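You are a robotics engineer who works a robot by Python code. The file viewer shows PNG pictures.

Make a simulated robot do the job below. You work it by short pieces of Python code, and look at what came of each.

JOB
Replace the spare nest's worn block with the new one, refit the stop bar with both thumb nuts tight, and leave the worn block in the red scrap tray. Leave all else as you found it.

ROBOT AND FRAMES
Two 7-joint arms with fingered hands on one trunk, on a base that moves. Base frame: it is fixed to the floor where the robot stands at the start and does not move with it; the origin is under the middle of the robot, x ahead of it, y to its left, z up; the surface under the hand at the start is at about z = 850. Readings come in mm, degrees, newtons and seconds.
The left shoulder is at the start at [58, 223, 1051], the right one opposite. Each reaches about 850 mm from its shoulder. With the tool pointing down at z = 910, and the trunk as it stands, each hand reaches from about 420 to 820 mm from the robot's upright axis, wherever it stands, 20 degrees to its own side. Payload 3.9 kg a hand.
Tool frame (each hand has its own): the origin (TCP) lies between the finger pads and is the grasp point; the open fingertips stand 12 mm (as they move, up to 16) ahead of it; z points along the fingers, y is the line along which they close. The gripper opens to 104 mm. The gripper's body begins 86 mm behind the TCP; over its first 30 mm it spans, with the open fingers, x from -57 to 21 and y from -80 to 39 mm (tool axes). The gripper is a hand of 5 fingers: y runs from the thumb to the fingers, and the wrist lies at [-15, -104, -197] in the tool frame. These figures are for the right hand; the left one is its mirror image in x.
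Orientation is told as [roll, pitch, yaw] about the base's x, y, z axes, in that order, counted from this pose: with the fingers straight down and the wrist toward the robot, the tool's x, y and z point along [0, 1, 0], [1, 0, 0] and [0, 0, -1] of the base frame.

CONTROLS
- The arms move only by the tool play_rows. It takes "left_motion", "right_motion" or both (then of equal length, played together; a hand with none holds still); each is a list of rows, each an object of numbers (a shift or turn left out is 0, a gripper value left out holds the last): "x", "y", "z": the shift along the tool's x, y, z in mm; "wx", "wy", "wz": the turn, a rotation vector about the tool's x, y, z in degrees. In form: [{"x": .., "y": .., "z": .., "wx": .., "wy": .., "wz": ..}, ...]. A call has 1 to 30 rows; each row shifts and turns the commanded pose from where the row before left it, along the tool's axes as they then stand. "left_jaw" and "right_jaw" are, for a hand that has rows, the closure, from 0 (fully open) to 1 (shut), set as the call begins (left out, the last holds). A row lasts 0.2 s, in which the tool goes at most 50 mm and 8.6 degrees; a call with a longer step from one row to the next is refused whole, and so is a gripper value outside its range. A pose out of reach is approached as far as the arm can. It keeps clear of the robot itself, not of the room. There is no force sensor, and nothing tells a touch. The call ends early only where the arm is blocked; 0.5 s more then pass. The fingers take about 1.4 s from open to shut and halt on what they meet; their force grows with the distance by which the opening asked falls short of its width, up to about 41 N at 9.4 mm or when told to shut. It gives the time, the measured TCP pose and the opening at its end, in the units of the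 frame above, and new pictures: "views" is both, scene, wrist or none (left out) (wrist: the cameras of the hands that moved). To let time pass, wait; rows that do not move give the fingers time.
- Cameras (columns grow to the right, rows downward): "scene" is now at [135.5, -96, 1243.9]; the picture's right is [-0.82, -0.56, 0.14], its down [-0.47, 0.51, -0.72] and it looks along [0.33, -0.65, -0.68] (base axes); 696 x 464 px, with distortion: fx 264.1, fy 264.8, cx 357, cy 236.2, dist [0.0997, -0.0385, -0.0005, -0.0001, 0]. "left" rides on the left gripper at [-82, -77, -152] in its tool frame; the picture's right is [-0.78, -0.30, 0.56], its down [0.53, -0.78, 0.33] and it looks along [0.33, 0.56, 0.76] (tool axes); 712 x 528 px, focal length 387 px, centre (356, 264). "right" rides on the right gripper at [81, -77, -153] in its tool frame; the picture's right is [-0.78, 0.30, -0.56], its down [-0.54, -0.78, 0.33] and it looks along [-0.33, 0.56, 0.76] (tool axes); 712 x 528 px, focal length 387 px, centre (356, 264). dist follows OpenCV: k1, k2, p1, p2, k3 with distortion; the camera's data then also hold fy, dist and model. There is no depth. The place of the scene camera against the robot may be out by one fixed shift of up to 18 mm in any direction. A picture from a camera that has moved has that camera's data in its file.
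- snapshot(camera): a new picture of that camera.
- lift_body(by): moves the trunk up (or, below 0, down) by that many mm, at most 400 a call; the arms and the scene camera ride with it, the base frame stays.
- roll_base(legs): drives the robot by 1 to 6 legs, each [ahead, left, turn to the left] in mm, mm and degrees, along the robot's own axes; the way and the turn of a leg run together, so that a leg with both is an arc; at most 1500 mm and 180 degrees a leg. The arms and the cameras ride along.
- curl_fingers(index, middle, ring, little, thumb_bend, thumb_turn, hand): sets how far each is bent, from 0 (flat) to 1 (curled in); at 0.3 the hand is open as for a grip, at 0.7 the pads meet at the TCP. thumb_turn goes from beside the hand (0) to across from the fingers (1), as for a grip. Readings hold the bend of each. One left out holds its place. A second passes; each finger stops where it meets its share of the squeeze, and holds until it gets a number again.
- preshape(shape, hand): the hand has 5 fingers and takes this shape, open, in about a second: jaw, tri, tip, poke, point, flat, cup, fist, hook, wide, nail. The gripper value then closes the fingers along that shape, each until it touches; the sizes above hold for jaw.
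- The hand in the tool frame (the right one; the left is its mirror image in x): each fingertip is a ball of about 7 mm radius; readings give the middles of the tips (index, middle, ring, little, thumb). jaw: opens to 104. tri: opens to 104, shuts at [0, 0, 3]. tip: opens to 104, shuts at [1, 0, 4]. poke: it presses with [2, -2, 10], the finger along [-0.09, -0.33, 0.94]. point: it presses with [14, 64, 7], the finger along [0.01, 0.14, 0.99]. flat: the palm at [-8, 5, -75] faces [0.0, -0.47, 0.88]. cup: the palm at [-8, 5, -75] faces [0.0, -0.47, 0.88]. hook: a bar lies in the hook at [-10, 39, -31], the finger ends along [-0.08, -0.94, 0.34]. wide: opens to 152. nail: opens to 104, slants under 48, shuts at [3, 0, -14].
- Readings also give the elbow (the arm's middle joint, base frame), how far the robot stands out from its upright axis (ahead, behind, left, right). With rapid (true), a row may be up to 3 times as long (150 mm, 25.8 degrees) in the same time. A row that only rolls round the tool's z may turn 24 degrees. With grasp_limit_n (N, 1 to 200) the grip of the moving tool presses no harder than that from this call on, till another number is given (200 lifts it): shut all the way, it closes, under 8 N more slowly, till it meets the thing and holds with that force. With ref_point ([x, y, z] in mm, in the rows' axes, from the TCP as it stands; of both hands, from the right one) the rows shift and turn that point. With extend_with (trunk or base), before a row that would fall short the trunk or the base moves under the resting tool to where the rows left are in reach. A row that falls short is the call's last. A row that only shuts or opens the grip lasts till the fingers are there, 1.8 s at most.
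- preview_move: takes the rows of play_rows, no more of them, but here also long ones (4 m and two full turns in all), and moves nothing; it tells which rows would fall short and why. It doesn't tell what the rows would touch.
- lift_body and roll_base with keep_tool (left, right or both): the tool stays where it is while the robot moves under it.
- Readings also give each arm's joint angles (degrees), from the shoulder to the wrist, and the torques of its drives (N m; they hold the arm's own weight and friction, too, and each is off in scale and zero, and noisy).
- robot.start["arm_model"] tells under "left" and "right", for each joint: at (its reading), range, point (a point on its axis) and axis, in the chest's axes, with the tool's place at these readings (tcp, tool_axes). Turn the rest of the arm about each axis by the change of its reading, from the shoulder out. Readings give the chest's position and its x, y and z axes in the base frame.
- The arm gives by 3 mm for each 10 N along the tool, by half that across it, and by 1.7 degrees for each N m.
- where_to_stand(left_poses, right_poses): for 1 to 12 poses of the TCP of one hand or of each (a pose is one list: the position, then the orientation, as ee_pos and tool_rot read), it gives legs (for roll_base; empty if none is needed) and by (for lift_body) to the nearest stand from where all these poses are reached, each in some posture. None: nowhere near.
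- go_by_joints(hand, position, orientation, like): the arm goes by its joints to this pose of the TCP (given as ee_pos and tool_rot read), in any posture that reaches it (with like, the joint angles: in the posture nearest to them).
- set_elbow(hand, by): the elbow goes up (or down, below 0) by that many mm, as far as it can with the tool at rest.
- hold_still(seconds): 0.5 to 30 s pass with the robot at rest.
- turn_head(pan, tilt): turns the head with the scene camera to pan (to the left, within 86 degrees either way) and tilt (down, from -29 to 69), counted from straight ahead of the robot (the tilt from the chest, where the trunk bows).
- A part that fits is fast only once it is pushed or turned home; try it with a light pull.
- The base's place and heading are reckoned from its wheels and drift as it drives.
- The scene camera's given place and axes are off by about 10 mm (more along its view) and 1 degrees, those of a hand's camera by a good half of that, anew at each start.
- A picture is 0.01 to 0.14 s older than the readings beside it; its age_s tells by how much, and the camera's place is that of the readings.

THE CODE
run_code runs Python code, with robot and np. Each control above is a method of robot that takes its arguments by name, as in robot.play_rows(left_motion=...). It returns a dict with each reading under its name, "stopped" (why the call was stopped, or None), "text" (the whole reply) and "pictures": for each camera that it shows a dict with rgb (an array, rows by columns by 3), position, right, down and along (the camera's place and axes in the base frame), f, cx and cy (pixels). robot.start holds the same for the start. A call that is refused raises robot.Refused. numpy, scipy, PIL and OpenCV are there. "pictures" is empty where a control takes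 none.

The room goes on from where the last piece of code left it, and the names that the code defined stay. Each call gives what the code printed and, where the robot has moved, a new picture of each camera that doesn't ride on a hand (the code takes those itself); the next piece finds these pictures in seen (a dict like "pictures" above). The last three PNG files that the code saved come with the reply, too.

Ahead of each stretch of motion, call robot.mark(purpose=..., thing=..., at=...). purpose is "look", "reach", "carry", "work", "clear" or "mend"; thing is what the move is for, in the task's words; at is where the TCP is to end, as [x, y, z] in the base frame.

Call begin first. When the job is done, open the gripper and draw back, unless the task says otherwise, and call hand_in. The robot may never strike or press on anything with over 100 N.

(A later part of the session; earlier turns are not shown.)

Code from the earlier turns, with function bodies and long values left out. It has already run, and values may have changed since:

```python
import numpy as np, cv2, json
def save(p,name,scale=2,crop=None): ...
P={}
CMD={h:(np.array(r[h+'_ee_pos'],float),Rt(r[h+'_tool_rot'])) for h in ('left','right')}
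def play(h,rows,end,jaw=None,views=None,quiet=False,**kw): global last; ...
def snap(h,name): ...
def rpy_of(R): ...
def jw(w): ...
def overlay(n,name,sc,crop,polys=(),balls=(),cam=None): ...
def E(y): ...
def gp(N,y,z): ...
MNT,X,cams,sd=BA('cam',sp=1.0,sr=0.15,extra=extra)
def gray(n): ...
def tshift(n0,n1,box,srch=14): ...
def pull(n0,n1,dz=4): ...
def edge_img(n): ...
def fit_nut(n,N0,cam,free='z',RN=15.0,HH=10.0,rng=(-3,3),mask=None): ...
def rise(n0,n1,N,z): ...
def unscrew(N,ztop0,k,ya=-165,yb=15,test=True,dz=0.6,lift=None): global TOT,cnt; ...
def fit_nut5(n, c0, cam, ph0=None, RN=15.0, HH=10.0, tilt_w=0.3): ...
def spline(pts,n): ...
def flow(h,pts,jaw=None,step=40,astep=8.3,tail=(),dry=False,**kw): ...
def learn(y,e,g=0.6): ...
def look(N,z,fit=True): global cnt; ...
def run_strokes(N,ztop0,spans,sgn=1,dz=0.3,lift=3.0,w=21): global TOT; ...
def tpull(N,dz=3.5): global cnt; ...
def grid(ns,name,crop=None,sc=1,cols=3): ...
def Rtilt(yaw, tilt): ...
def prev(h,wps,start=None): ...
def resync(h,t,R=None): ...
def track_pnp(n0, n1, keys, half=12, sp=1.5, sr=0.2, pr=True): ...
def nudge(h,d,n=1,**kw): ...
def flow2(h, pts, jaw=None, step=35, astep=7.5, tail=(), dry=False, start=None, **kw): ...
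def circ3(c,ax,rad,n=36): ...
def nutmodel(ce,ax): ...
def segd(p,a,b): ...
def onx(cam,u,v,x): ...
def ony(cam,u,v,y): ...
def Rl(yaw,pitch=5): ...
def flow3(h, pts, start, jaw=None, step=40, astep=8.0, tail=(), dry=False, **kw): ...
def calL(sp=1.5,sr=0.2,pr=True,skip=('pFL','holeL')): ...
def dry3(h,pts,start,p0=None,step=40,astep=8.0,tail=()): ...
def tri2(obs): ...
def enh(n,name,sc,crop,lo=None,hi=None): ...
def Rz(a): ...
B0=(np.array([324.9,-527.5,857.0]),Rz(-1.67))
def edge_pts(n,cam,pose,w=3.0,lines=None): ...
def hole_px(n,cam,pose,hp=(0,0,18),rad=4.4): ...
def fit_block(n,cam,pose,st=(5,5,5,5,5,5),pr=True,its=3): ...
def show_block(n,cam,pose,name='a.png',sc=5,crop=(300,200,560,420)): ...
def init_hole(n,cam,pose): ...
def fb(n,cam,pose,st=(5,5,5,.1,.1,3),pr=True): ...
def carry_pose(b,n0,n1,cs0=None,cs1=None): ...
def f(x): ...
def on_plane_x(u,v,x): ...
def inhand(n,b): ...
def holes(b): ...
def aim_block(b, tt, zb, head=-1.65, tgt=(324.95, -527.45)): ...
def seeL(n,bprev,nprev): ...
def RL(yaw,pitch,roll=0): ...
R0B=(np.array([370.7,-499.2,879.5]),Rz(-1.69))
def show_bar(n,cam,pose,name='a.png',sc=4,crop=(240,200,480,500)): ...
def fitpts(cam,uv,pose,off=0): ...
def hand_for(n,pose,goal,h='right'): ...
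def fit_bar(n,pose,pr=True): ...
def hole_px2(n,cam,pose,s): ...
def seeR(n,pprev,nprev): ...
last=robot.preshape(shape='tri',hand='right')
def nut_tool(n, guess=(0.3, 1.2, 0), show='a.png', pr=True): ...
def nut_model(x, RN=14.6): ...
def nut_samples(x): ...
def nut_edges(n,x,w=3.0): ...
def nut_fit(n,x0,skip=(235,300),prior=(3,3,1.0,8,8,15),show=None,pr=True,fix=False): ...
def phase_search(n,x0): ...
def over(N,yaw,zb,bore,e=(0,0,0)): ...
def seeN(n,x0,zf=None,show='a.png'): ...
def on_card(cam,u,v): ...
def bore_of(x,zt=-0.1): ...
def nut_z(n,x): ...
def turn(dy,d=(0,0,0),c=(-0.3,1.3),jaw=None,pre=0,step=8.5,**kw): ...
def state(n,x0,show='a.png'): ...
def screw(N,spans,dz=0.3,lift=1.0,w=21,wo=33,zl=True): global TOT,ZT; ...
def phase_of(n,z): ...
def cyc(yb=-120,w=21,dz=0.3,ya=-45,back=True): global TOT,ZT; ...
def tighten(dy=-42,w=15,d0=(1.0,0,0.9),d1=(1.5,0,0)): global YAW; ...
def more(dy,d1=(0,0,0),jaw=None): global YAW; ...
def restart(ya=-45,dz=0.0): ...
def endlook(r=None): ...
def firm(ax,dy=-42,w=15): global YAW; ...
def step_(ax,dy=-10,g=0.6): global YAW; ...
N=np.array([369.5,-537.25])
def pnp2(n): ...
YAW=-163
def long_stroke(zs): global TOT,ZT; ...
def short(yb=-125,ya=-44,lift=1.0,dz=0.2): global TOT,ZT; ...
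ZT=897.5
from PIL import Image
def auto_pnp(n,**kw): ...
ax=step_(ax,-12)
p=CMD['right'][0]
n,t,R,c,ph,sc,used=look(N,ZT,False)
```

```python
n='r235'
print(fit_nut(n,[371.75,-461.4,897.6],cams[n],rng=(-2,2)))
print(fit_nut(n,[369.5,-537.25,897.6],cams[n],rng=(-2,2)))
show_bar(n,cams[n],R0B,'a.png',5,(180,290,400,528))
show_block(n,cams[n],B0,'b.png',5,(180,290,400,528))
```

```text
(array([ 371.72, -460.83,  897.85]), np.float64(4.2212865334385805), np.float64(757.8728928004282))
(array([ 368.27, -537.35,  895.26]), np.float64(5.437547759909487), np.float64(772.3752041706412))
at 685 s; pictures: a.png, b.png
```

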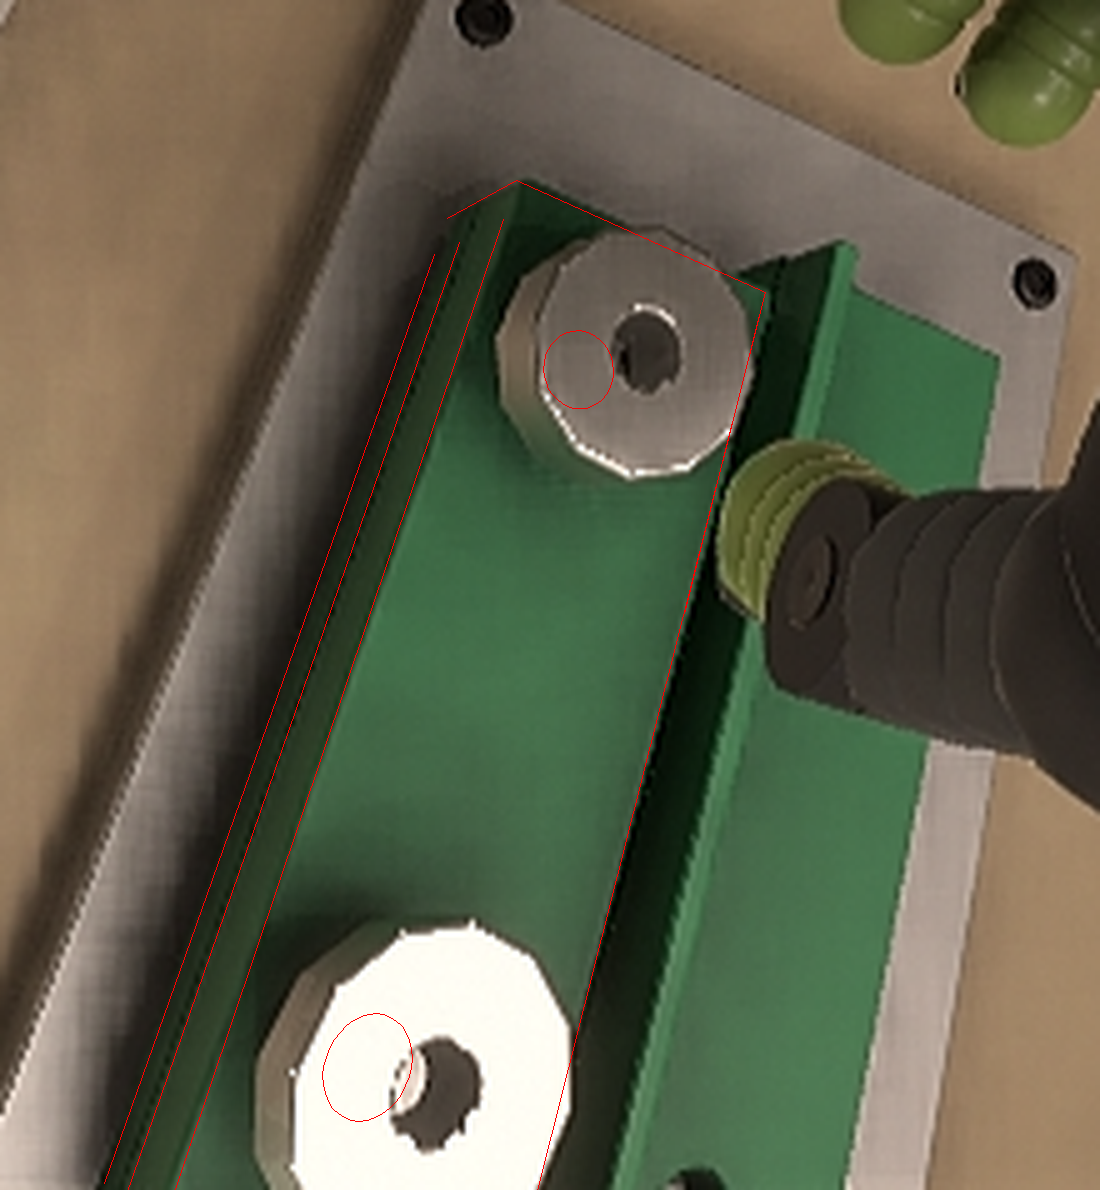

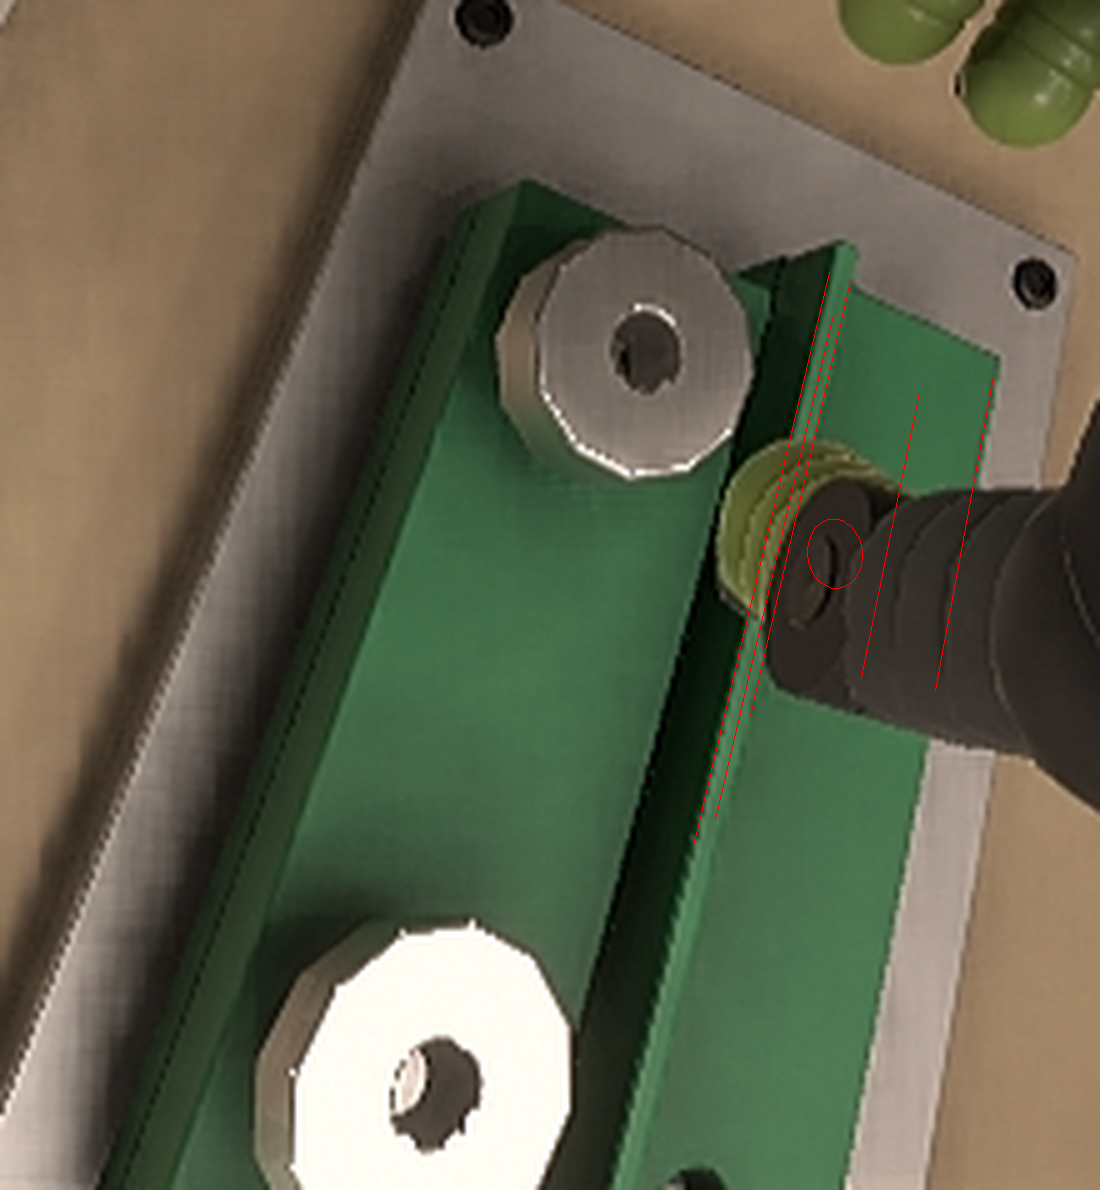

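```python
def ring(N_,z,ph,r=15.0):
    a=np.radians(ph+30*np.arange(13));return np.c_[N_[0]+r*np.cos(a),N_[1]+r*np.sin(a),z+0*a]
overlay(n,'a.png',7,(210,320,350,528),polys=[ring([369.5,-537.25],897.6,5.4),ring([369.5,-537.25],887.6,5.4),ring([371.75,-461.4],897.6,4.2),ring([371.75,-461.4],887.6,4.2)],cam=cams[n])
for tgt in ([330,-600,1030,-99],[320,-620,1000,-99],[330,-600,1030,-80]):
    flow('right',[tgt],dry=True)
```

```text
NOT MOVED: 4 every row is in reach
right fingertips at the last pose, as now bent (base frame): [[333.0, -628.0, 1026.0], [316.0, -625.0, 1026.0], [305.0, -590.0, 1086.0], [293.0, -587.0, 1092.0], [332.0, -573.0, 1026.0]]
NOT MOVED: 4 every row is in reach
right fingertips at the last pose, as now bent (base frame): [[323.0, -648.0, 996.0], [307.0, -645.0, 996.0], [295.0, -610.0, 1056.0], [283.0, -607.0, 1062.0], [323.0, -593.0, 996.0]]
NOT MOVED: 4 every row is in reach
right fingertips at the last pose, as now bent (base frame): [[342.0, -625.0, 1025.0], [325.0, -628.0, 1026.0], [302.0, -598.0, 1086.0], [290.0, -599.0, 1092.0], [323.0, -573.0, 1026.0]]
at 685 s; pictures: scene, a.png
```

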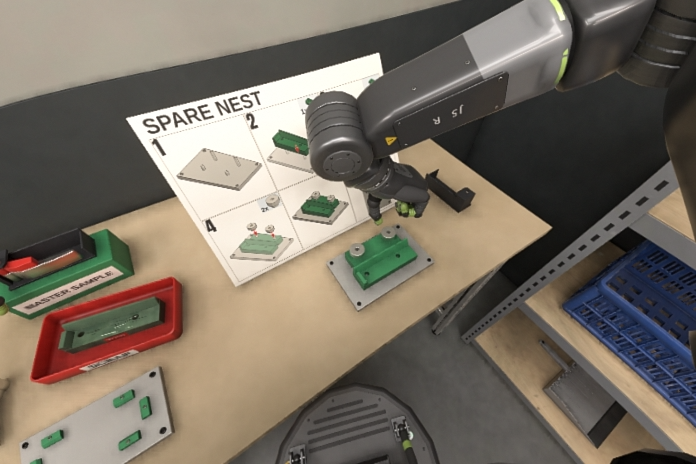

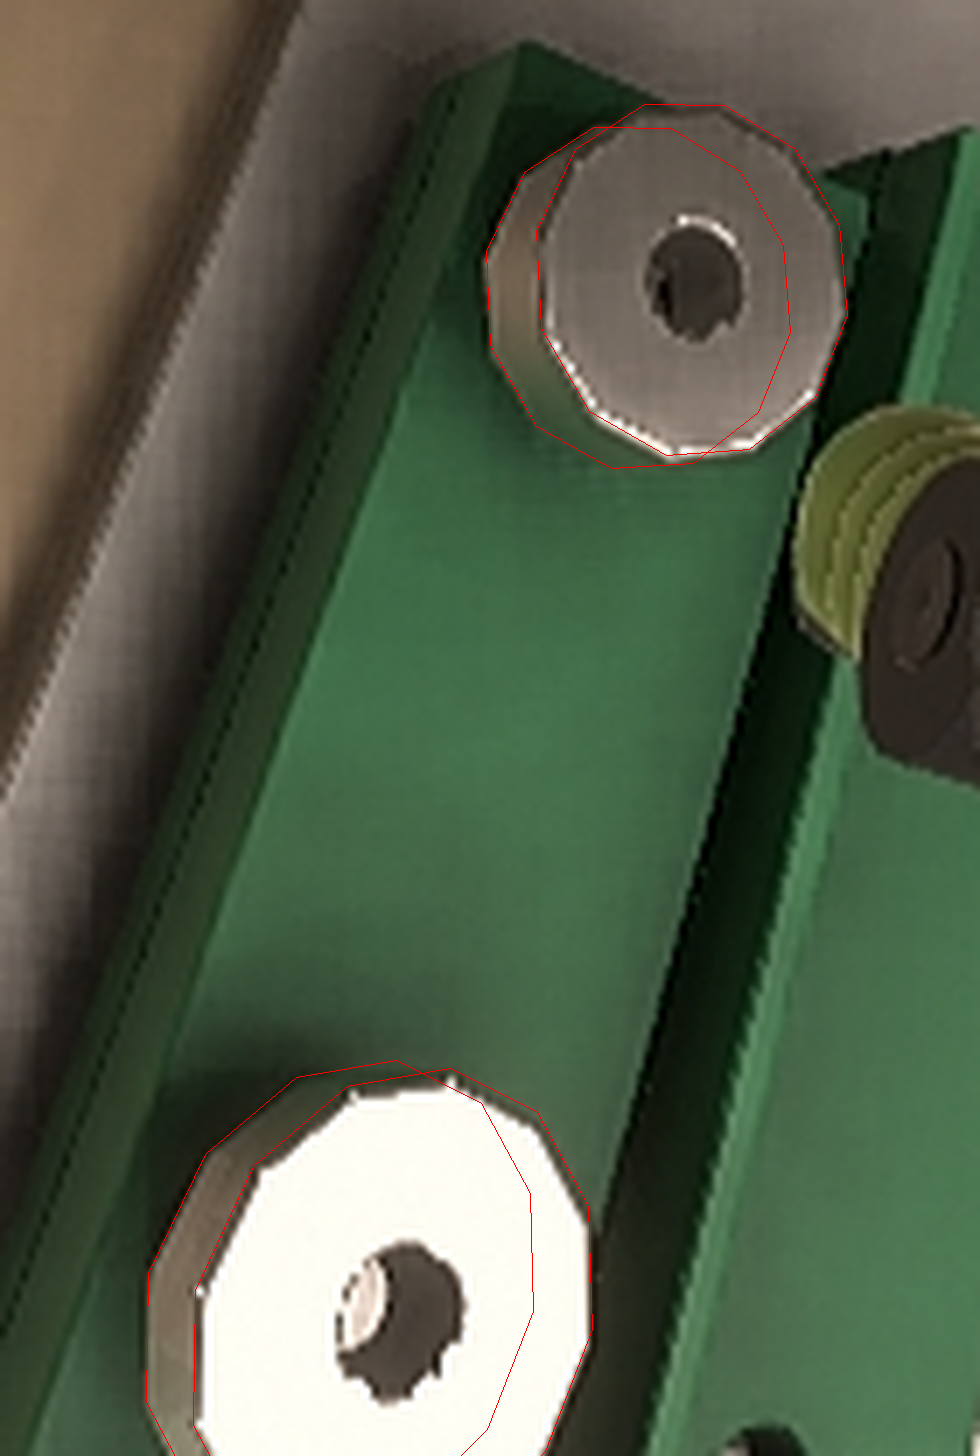

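```python
robot.mark(purpose='clear',thing='spare nest',at=[330.0,-595.0,1020.0])
r=flow('right',[[330,-595,1020,-99]],jaw=0.0,step=22)
print(last['text'])
s=robot.snapshot(camera='scene')['pictures']['scene']
Image.fromarray(s['rgb']).resize((1740,1160),Image.LANCZOS).save('a.png')
Image.fromarray(snap('right','fin_r')['rgb']).resize((1424,1056),Image.LANCZOS).save('b.png')
Image.fromarray(snap('left','fin_l')['rgb']).resize((1424,1056),Image.LANCZOS).save('c.png')
```

```text
t 686.4 right pos [ 326.3 -596.7 1017.8] rot [ -0.1  -0.1 -98.6] w 103.0 | err [-3.7 -1.7 -2.2] [-0.08  0.11  0.4 ] stopped None
    q [ 122.5   34.4 -118.4  118.5  -89.3  103.2  -28.2] elbow [ 134.8 -707.3 1310.4]
t: 686.4
left_ee_pos: [509.3, 46.0, 959.9]
left_tool_rot: [-0.2, 1.8, -29.8]
left_width: 55.7
left_shape: tri
left_bend: [0.48, 0.49, 0.95, 0.96, 0.49, 1.0]
left_fingertips: [[-7.6, 35.4, 4.3], [8.8, 34.9, 4.0], [24.8, -6.8, -54.2], [35.9, -7.7, -60.8], [-0.1, -35.7, 3.2]]
left_joint angles: [97.9, 108.3, -98.0, 125.0, 80.6, -54.4, 11.4]
left_joint torques: [5.18, -1.76, 10.84, 3.48, -0.25, 0.24, 0.17]
left_elbow: [186.1, 281.1, 1168.3]
right_ee_pos: [326.3, -596.7, 1017.8]
right_tool_rot: [-0.1, -0.1, -98.6]
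right_width: 103.0
right_shape: tri
right_bend: [0.31, 0.3, 0.95, 0.97, 0.3, 0.97]
right_fingertips: [[9.7, 56.8, 3.1], [-7.7, 59.1, 4.3], [-24.6, -6.5, -56.0], [-36.4, -8.4, -61.7], [-0.4, -60.0, 1.9]]
right_joint angles: [122.5, 34.4, -118.4, 118.5, -89.3, 103.2, -28.2]
right_joint torques: [13.61, -2.64, 5.63, -1.45, -0.15, 0.79, -0.03]
right_elbow: [134.8, -707.3, 1310.4]
right joints allow a turn about the tool's z of: [230.0, -120.0]
trunk travel left (down, up): [-295.0, 96.0]
robot x, y, heading: [39.8, -243.8, -22.2]
stands out: [433.0, 372.0, 603.0, 467.0]
chest position: [22.2, -233.9, 1179.5]
chest axes: [[0.9248, -0.3787, -0.0356], [0.3789, 0.9254, -0.0012], [0.0334, -0.0123, 0.9994]]
head pan, tilt: [-11.9, 52.1]
at 686 s; pictures: scene, a.png, b.png, c.png
```

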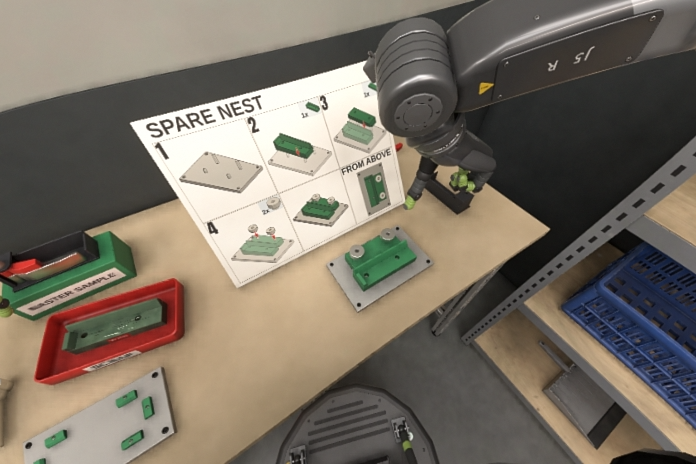

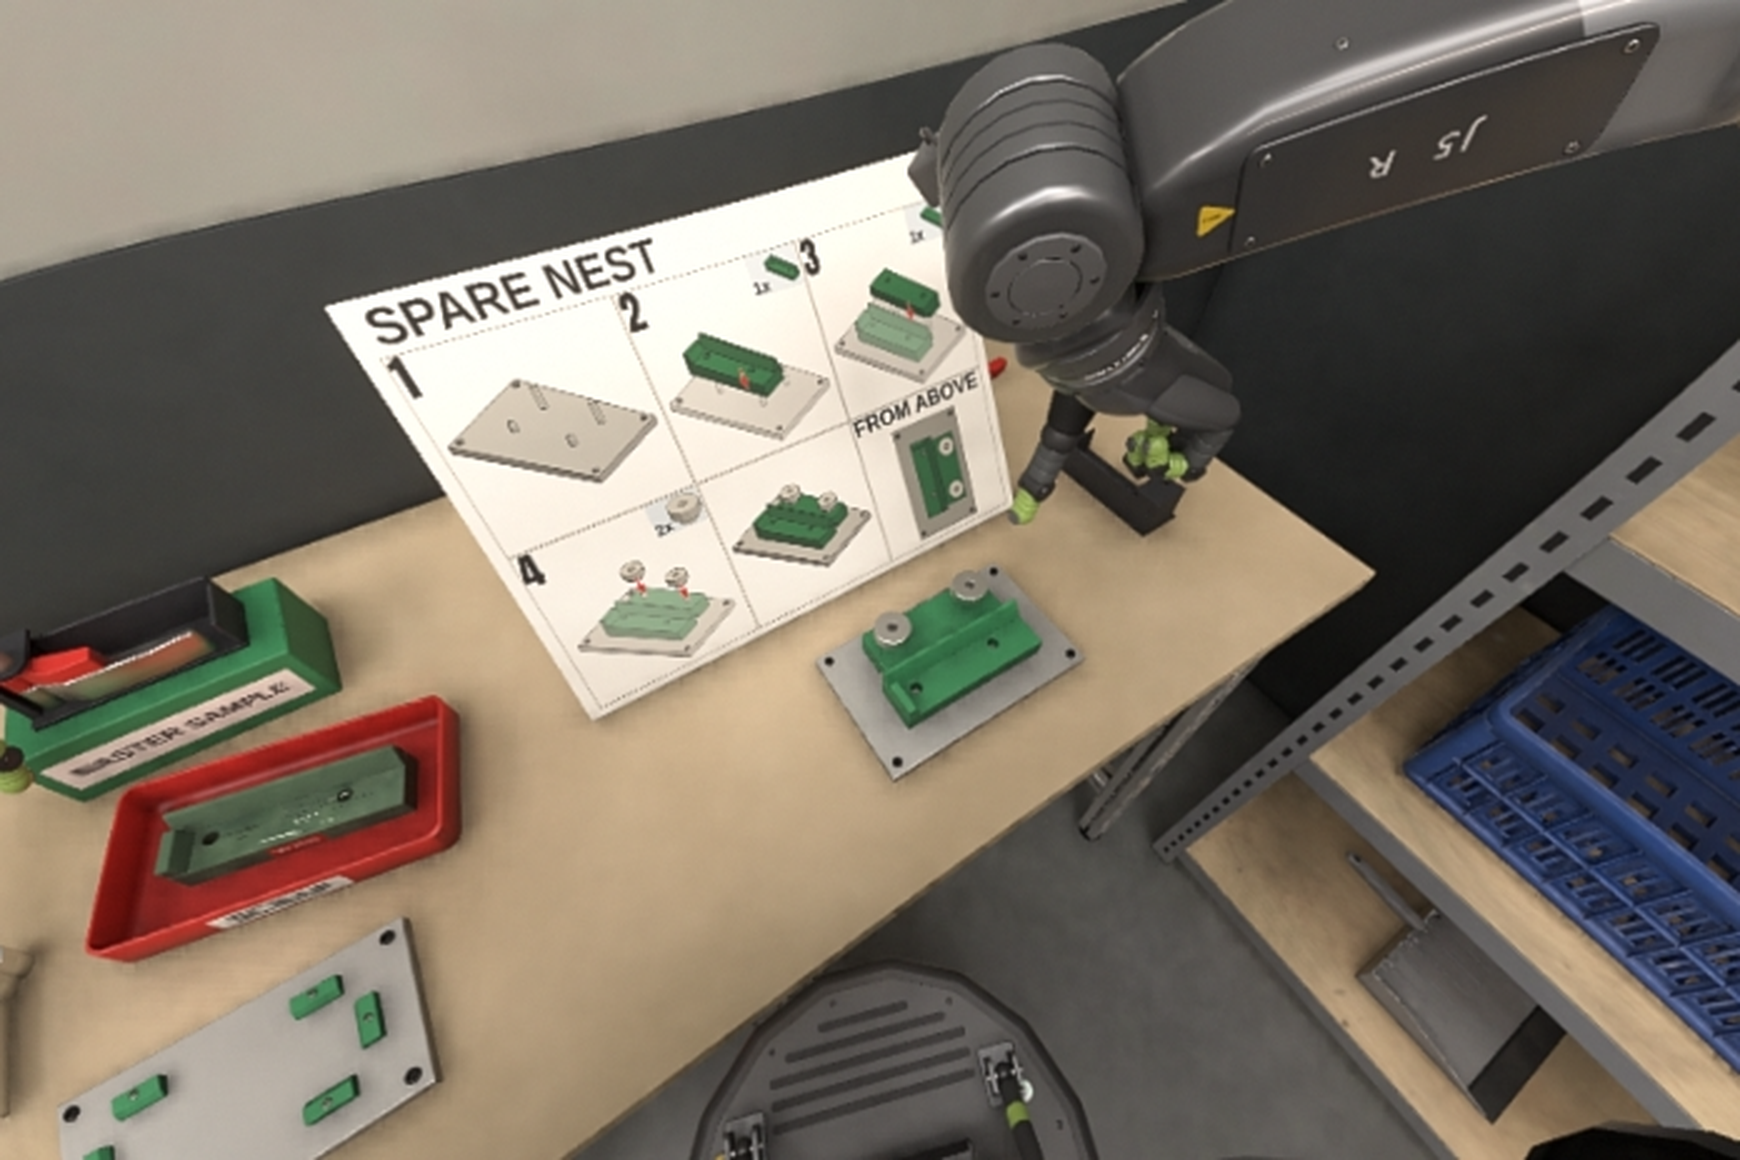

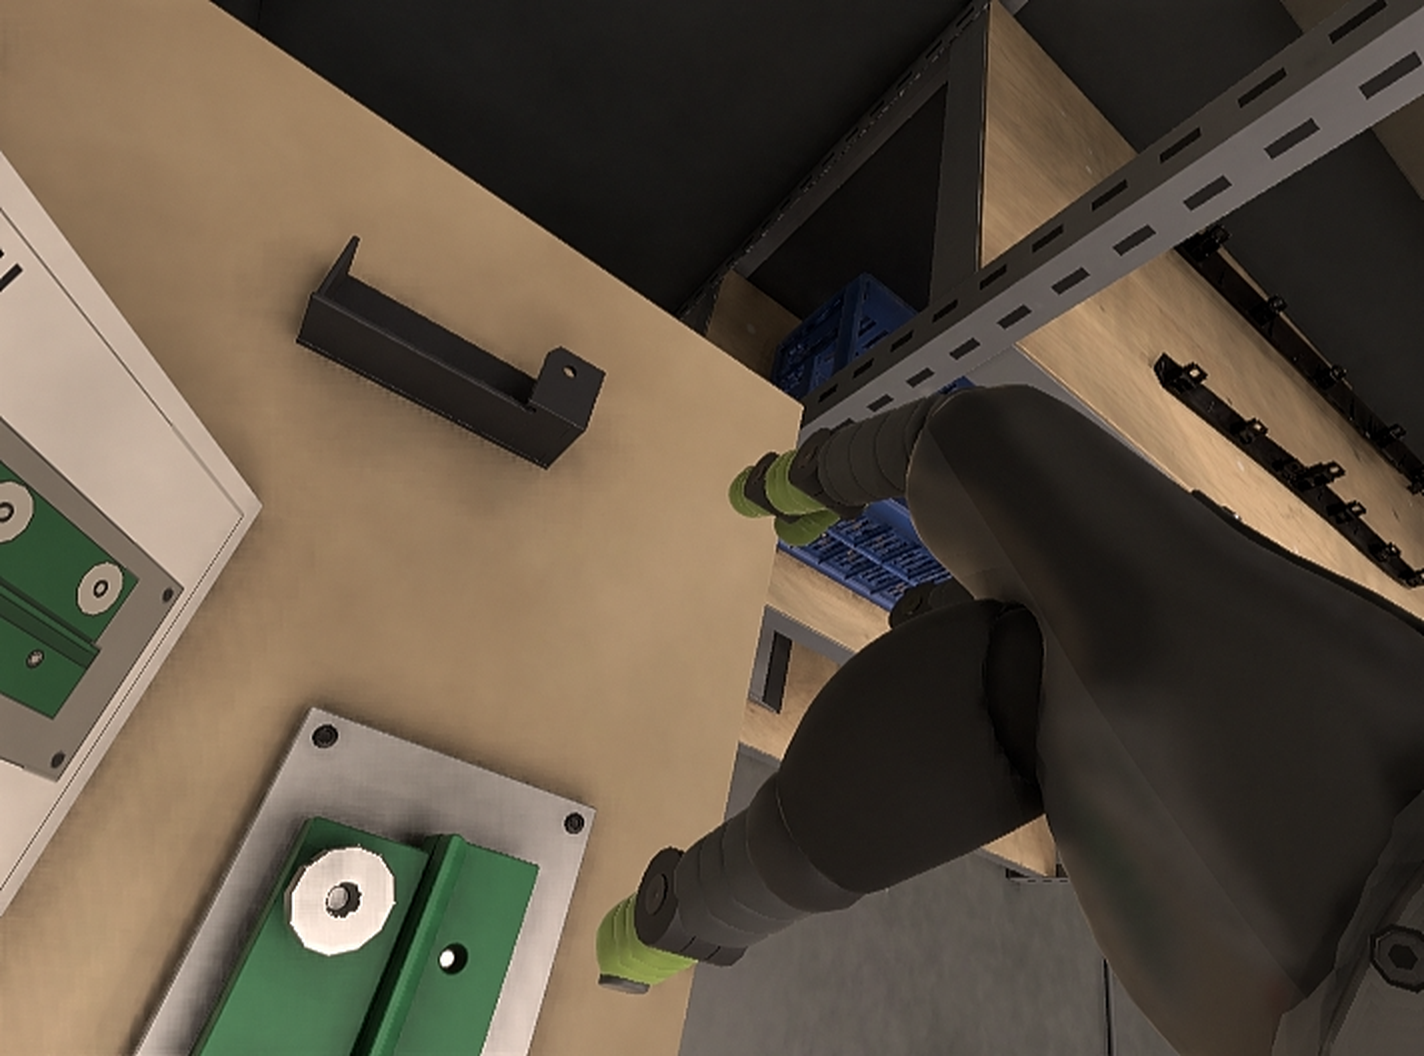

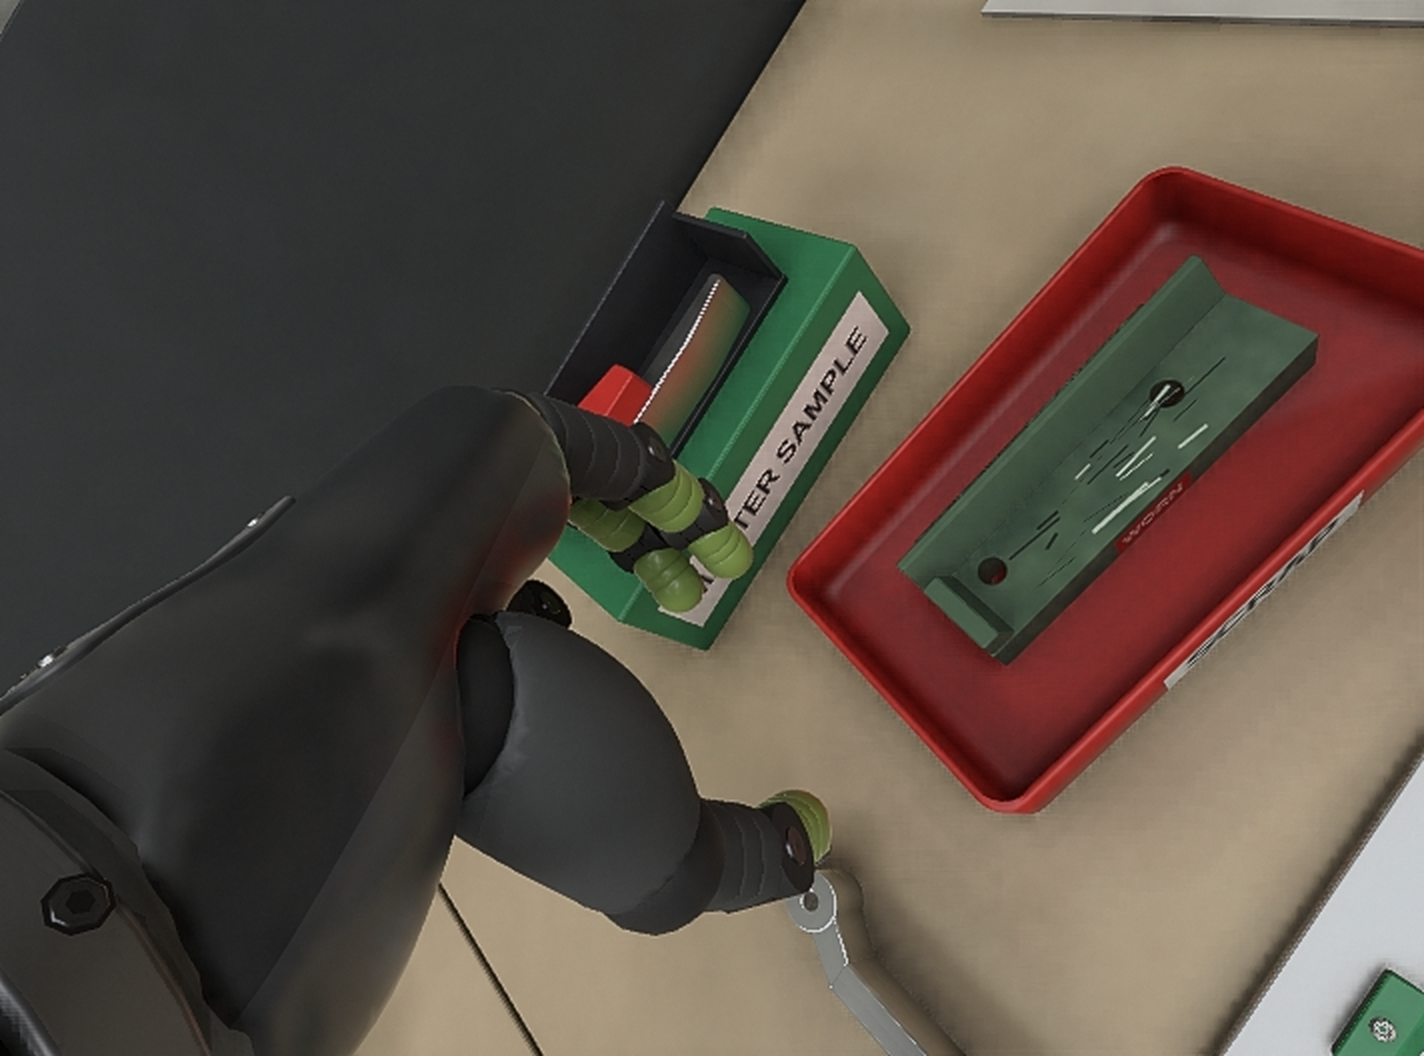

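Request:
hand_in()

```text
Handed in.
```

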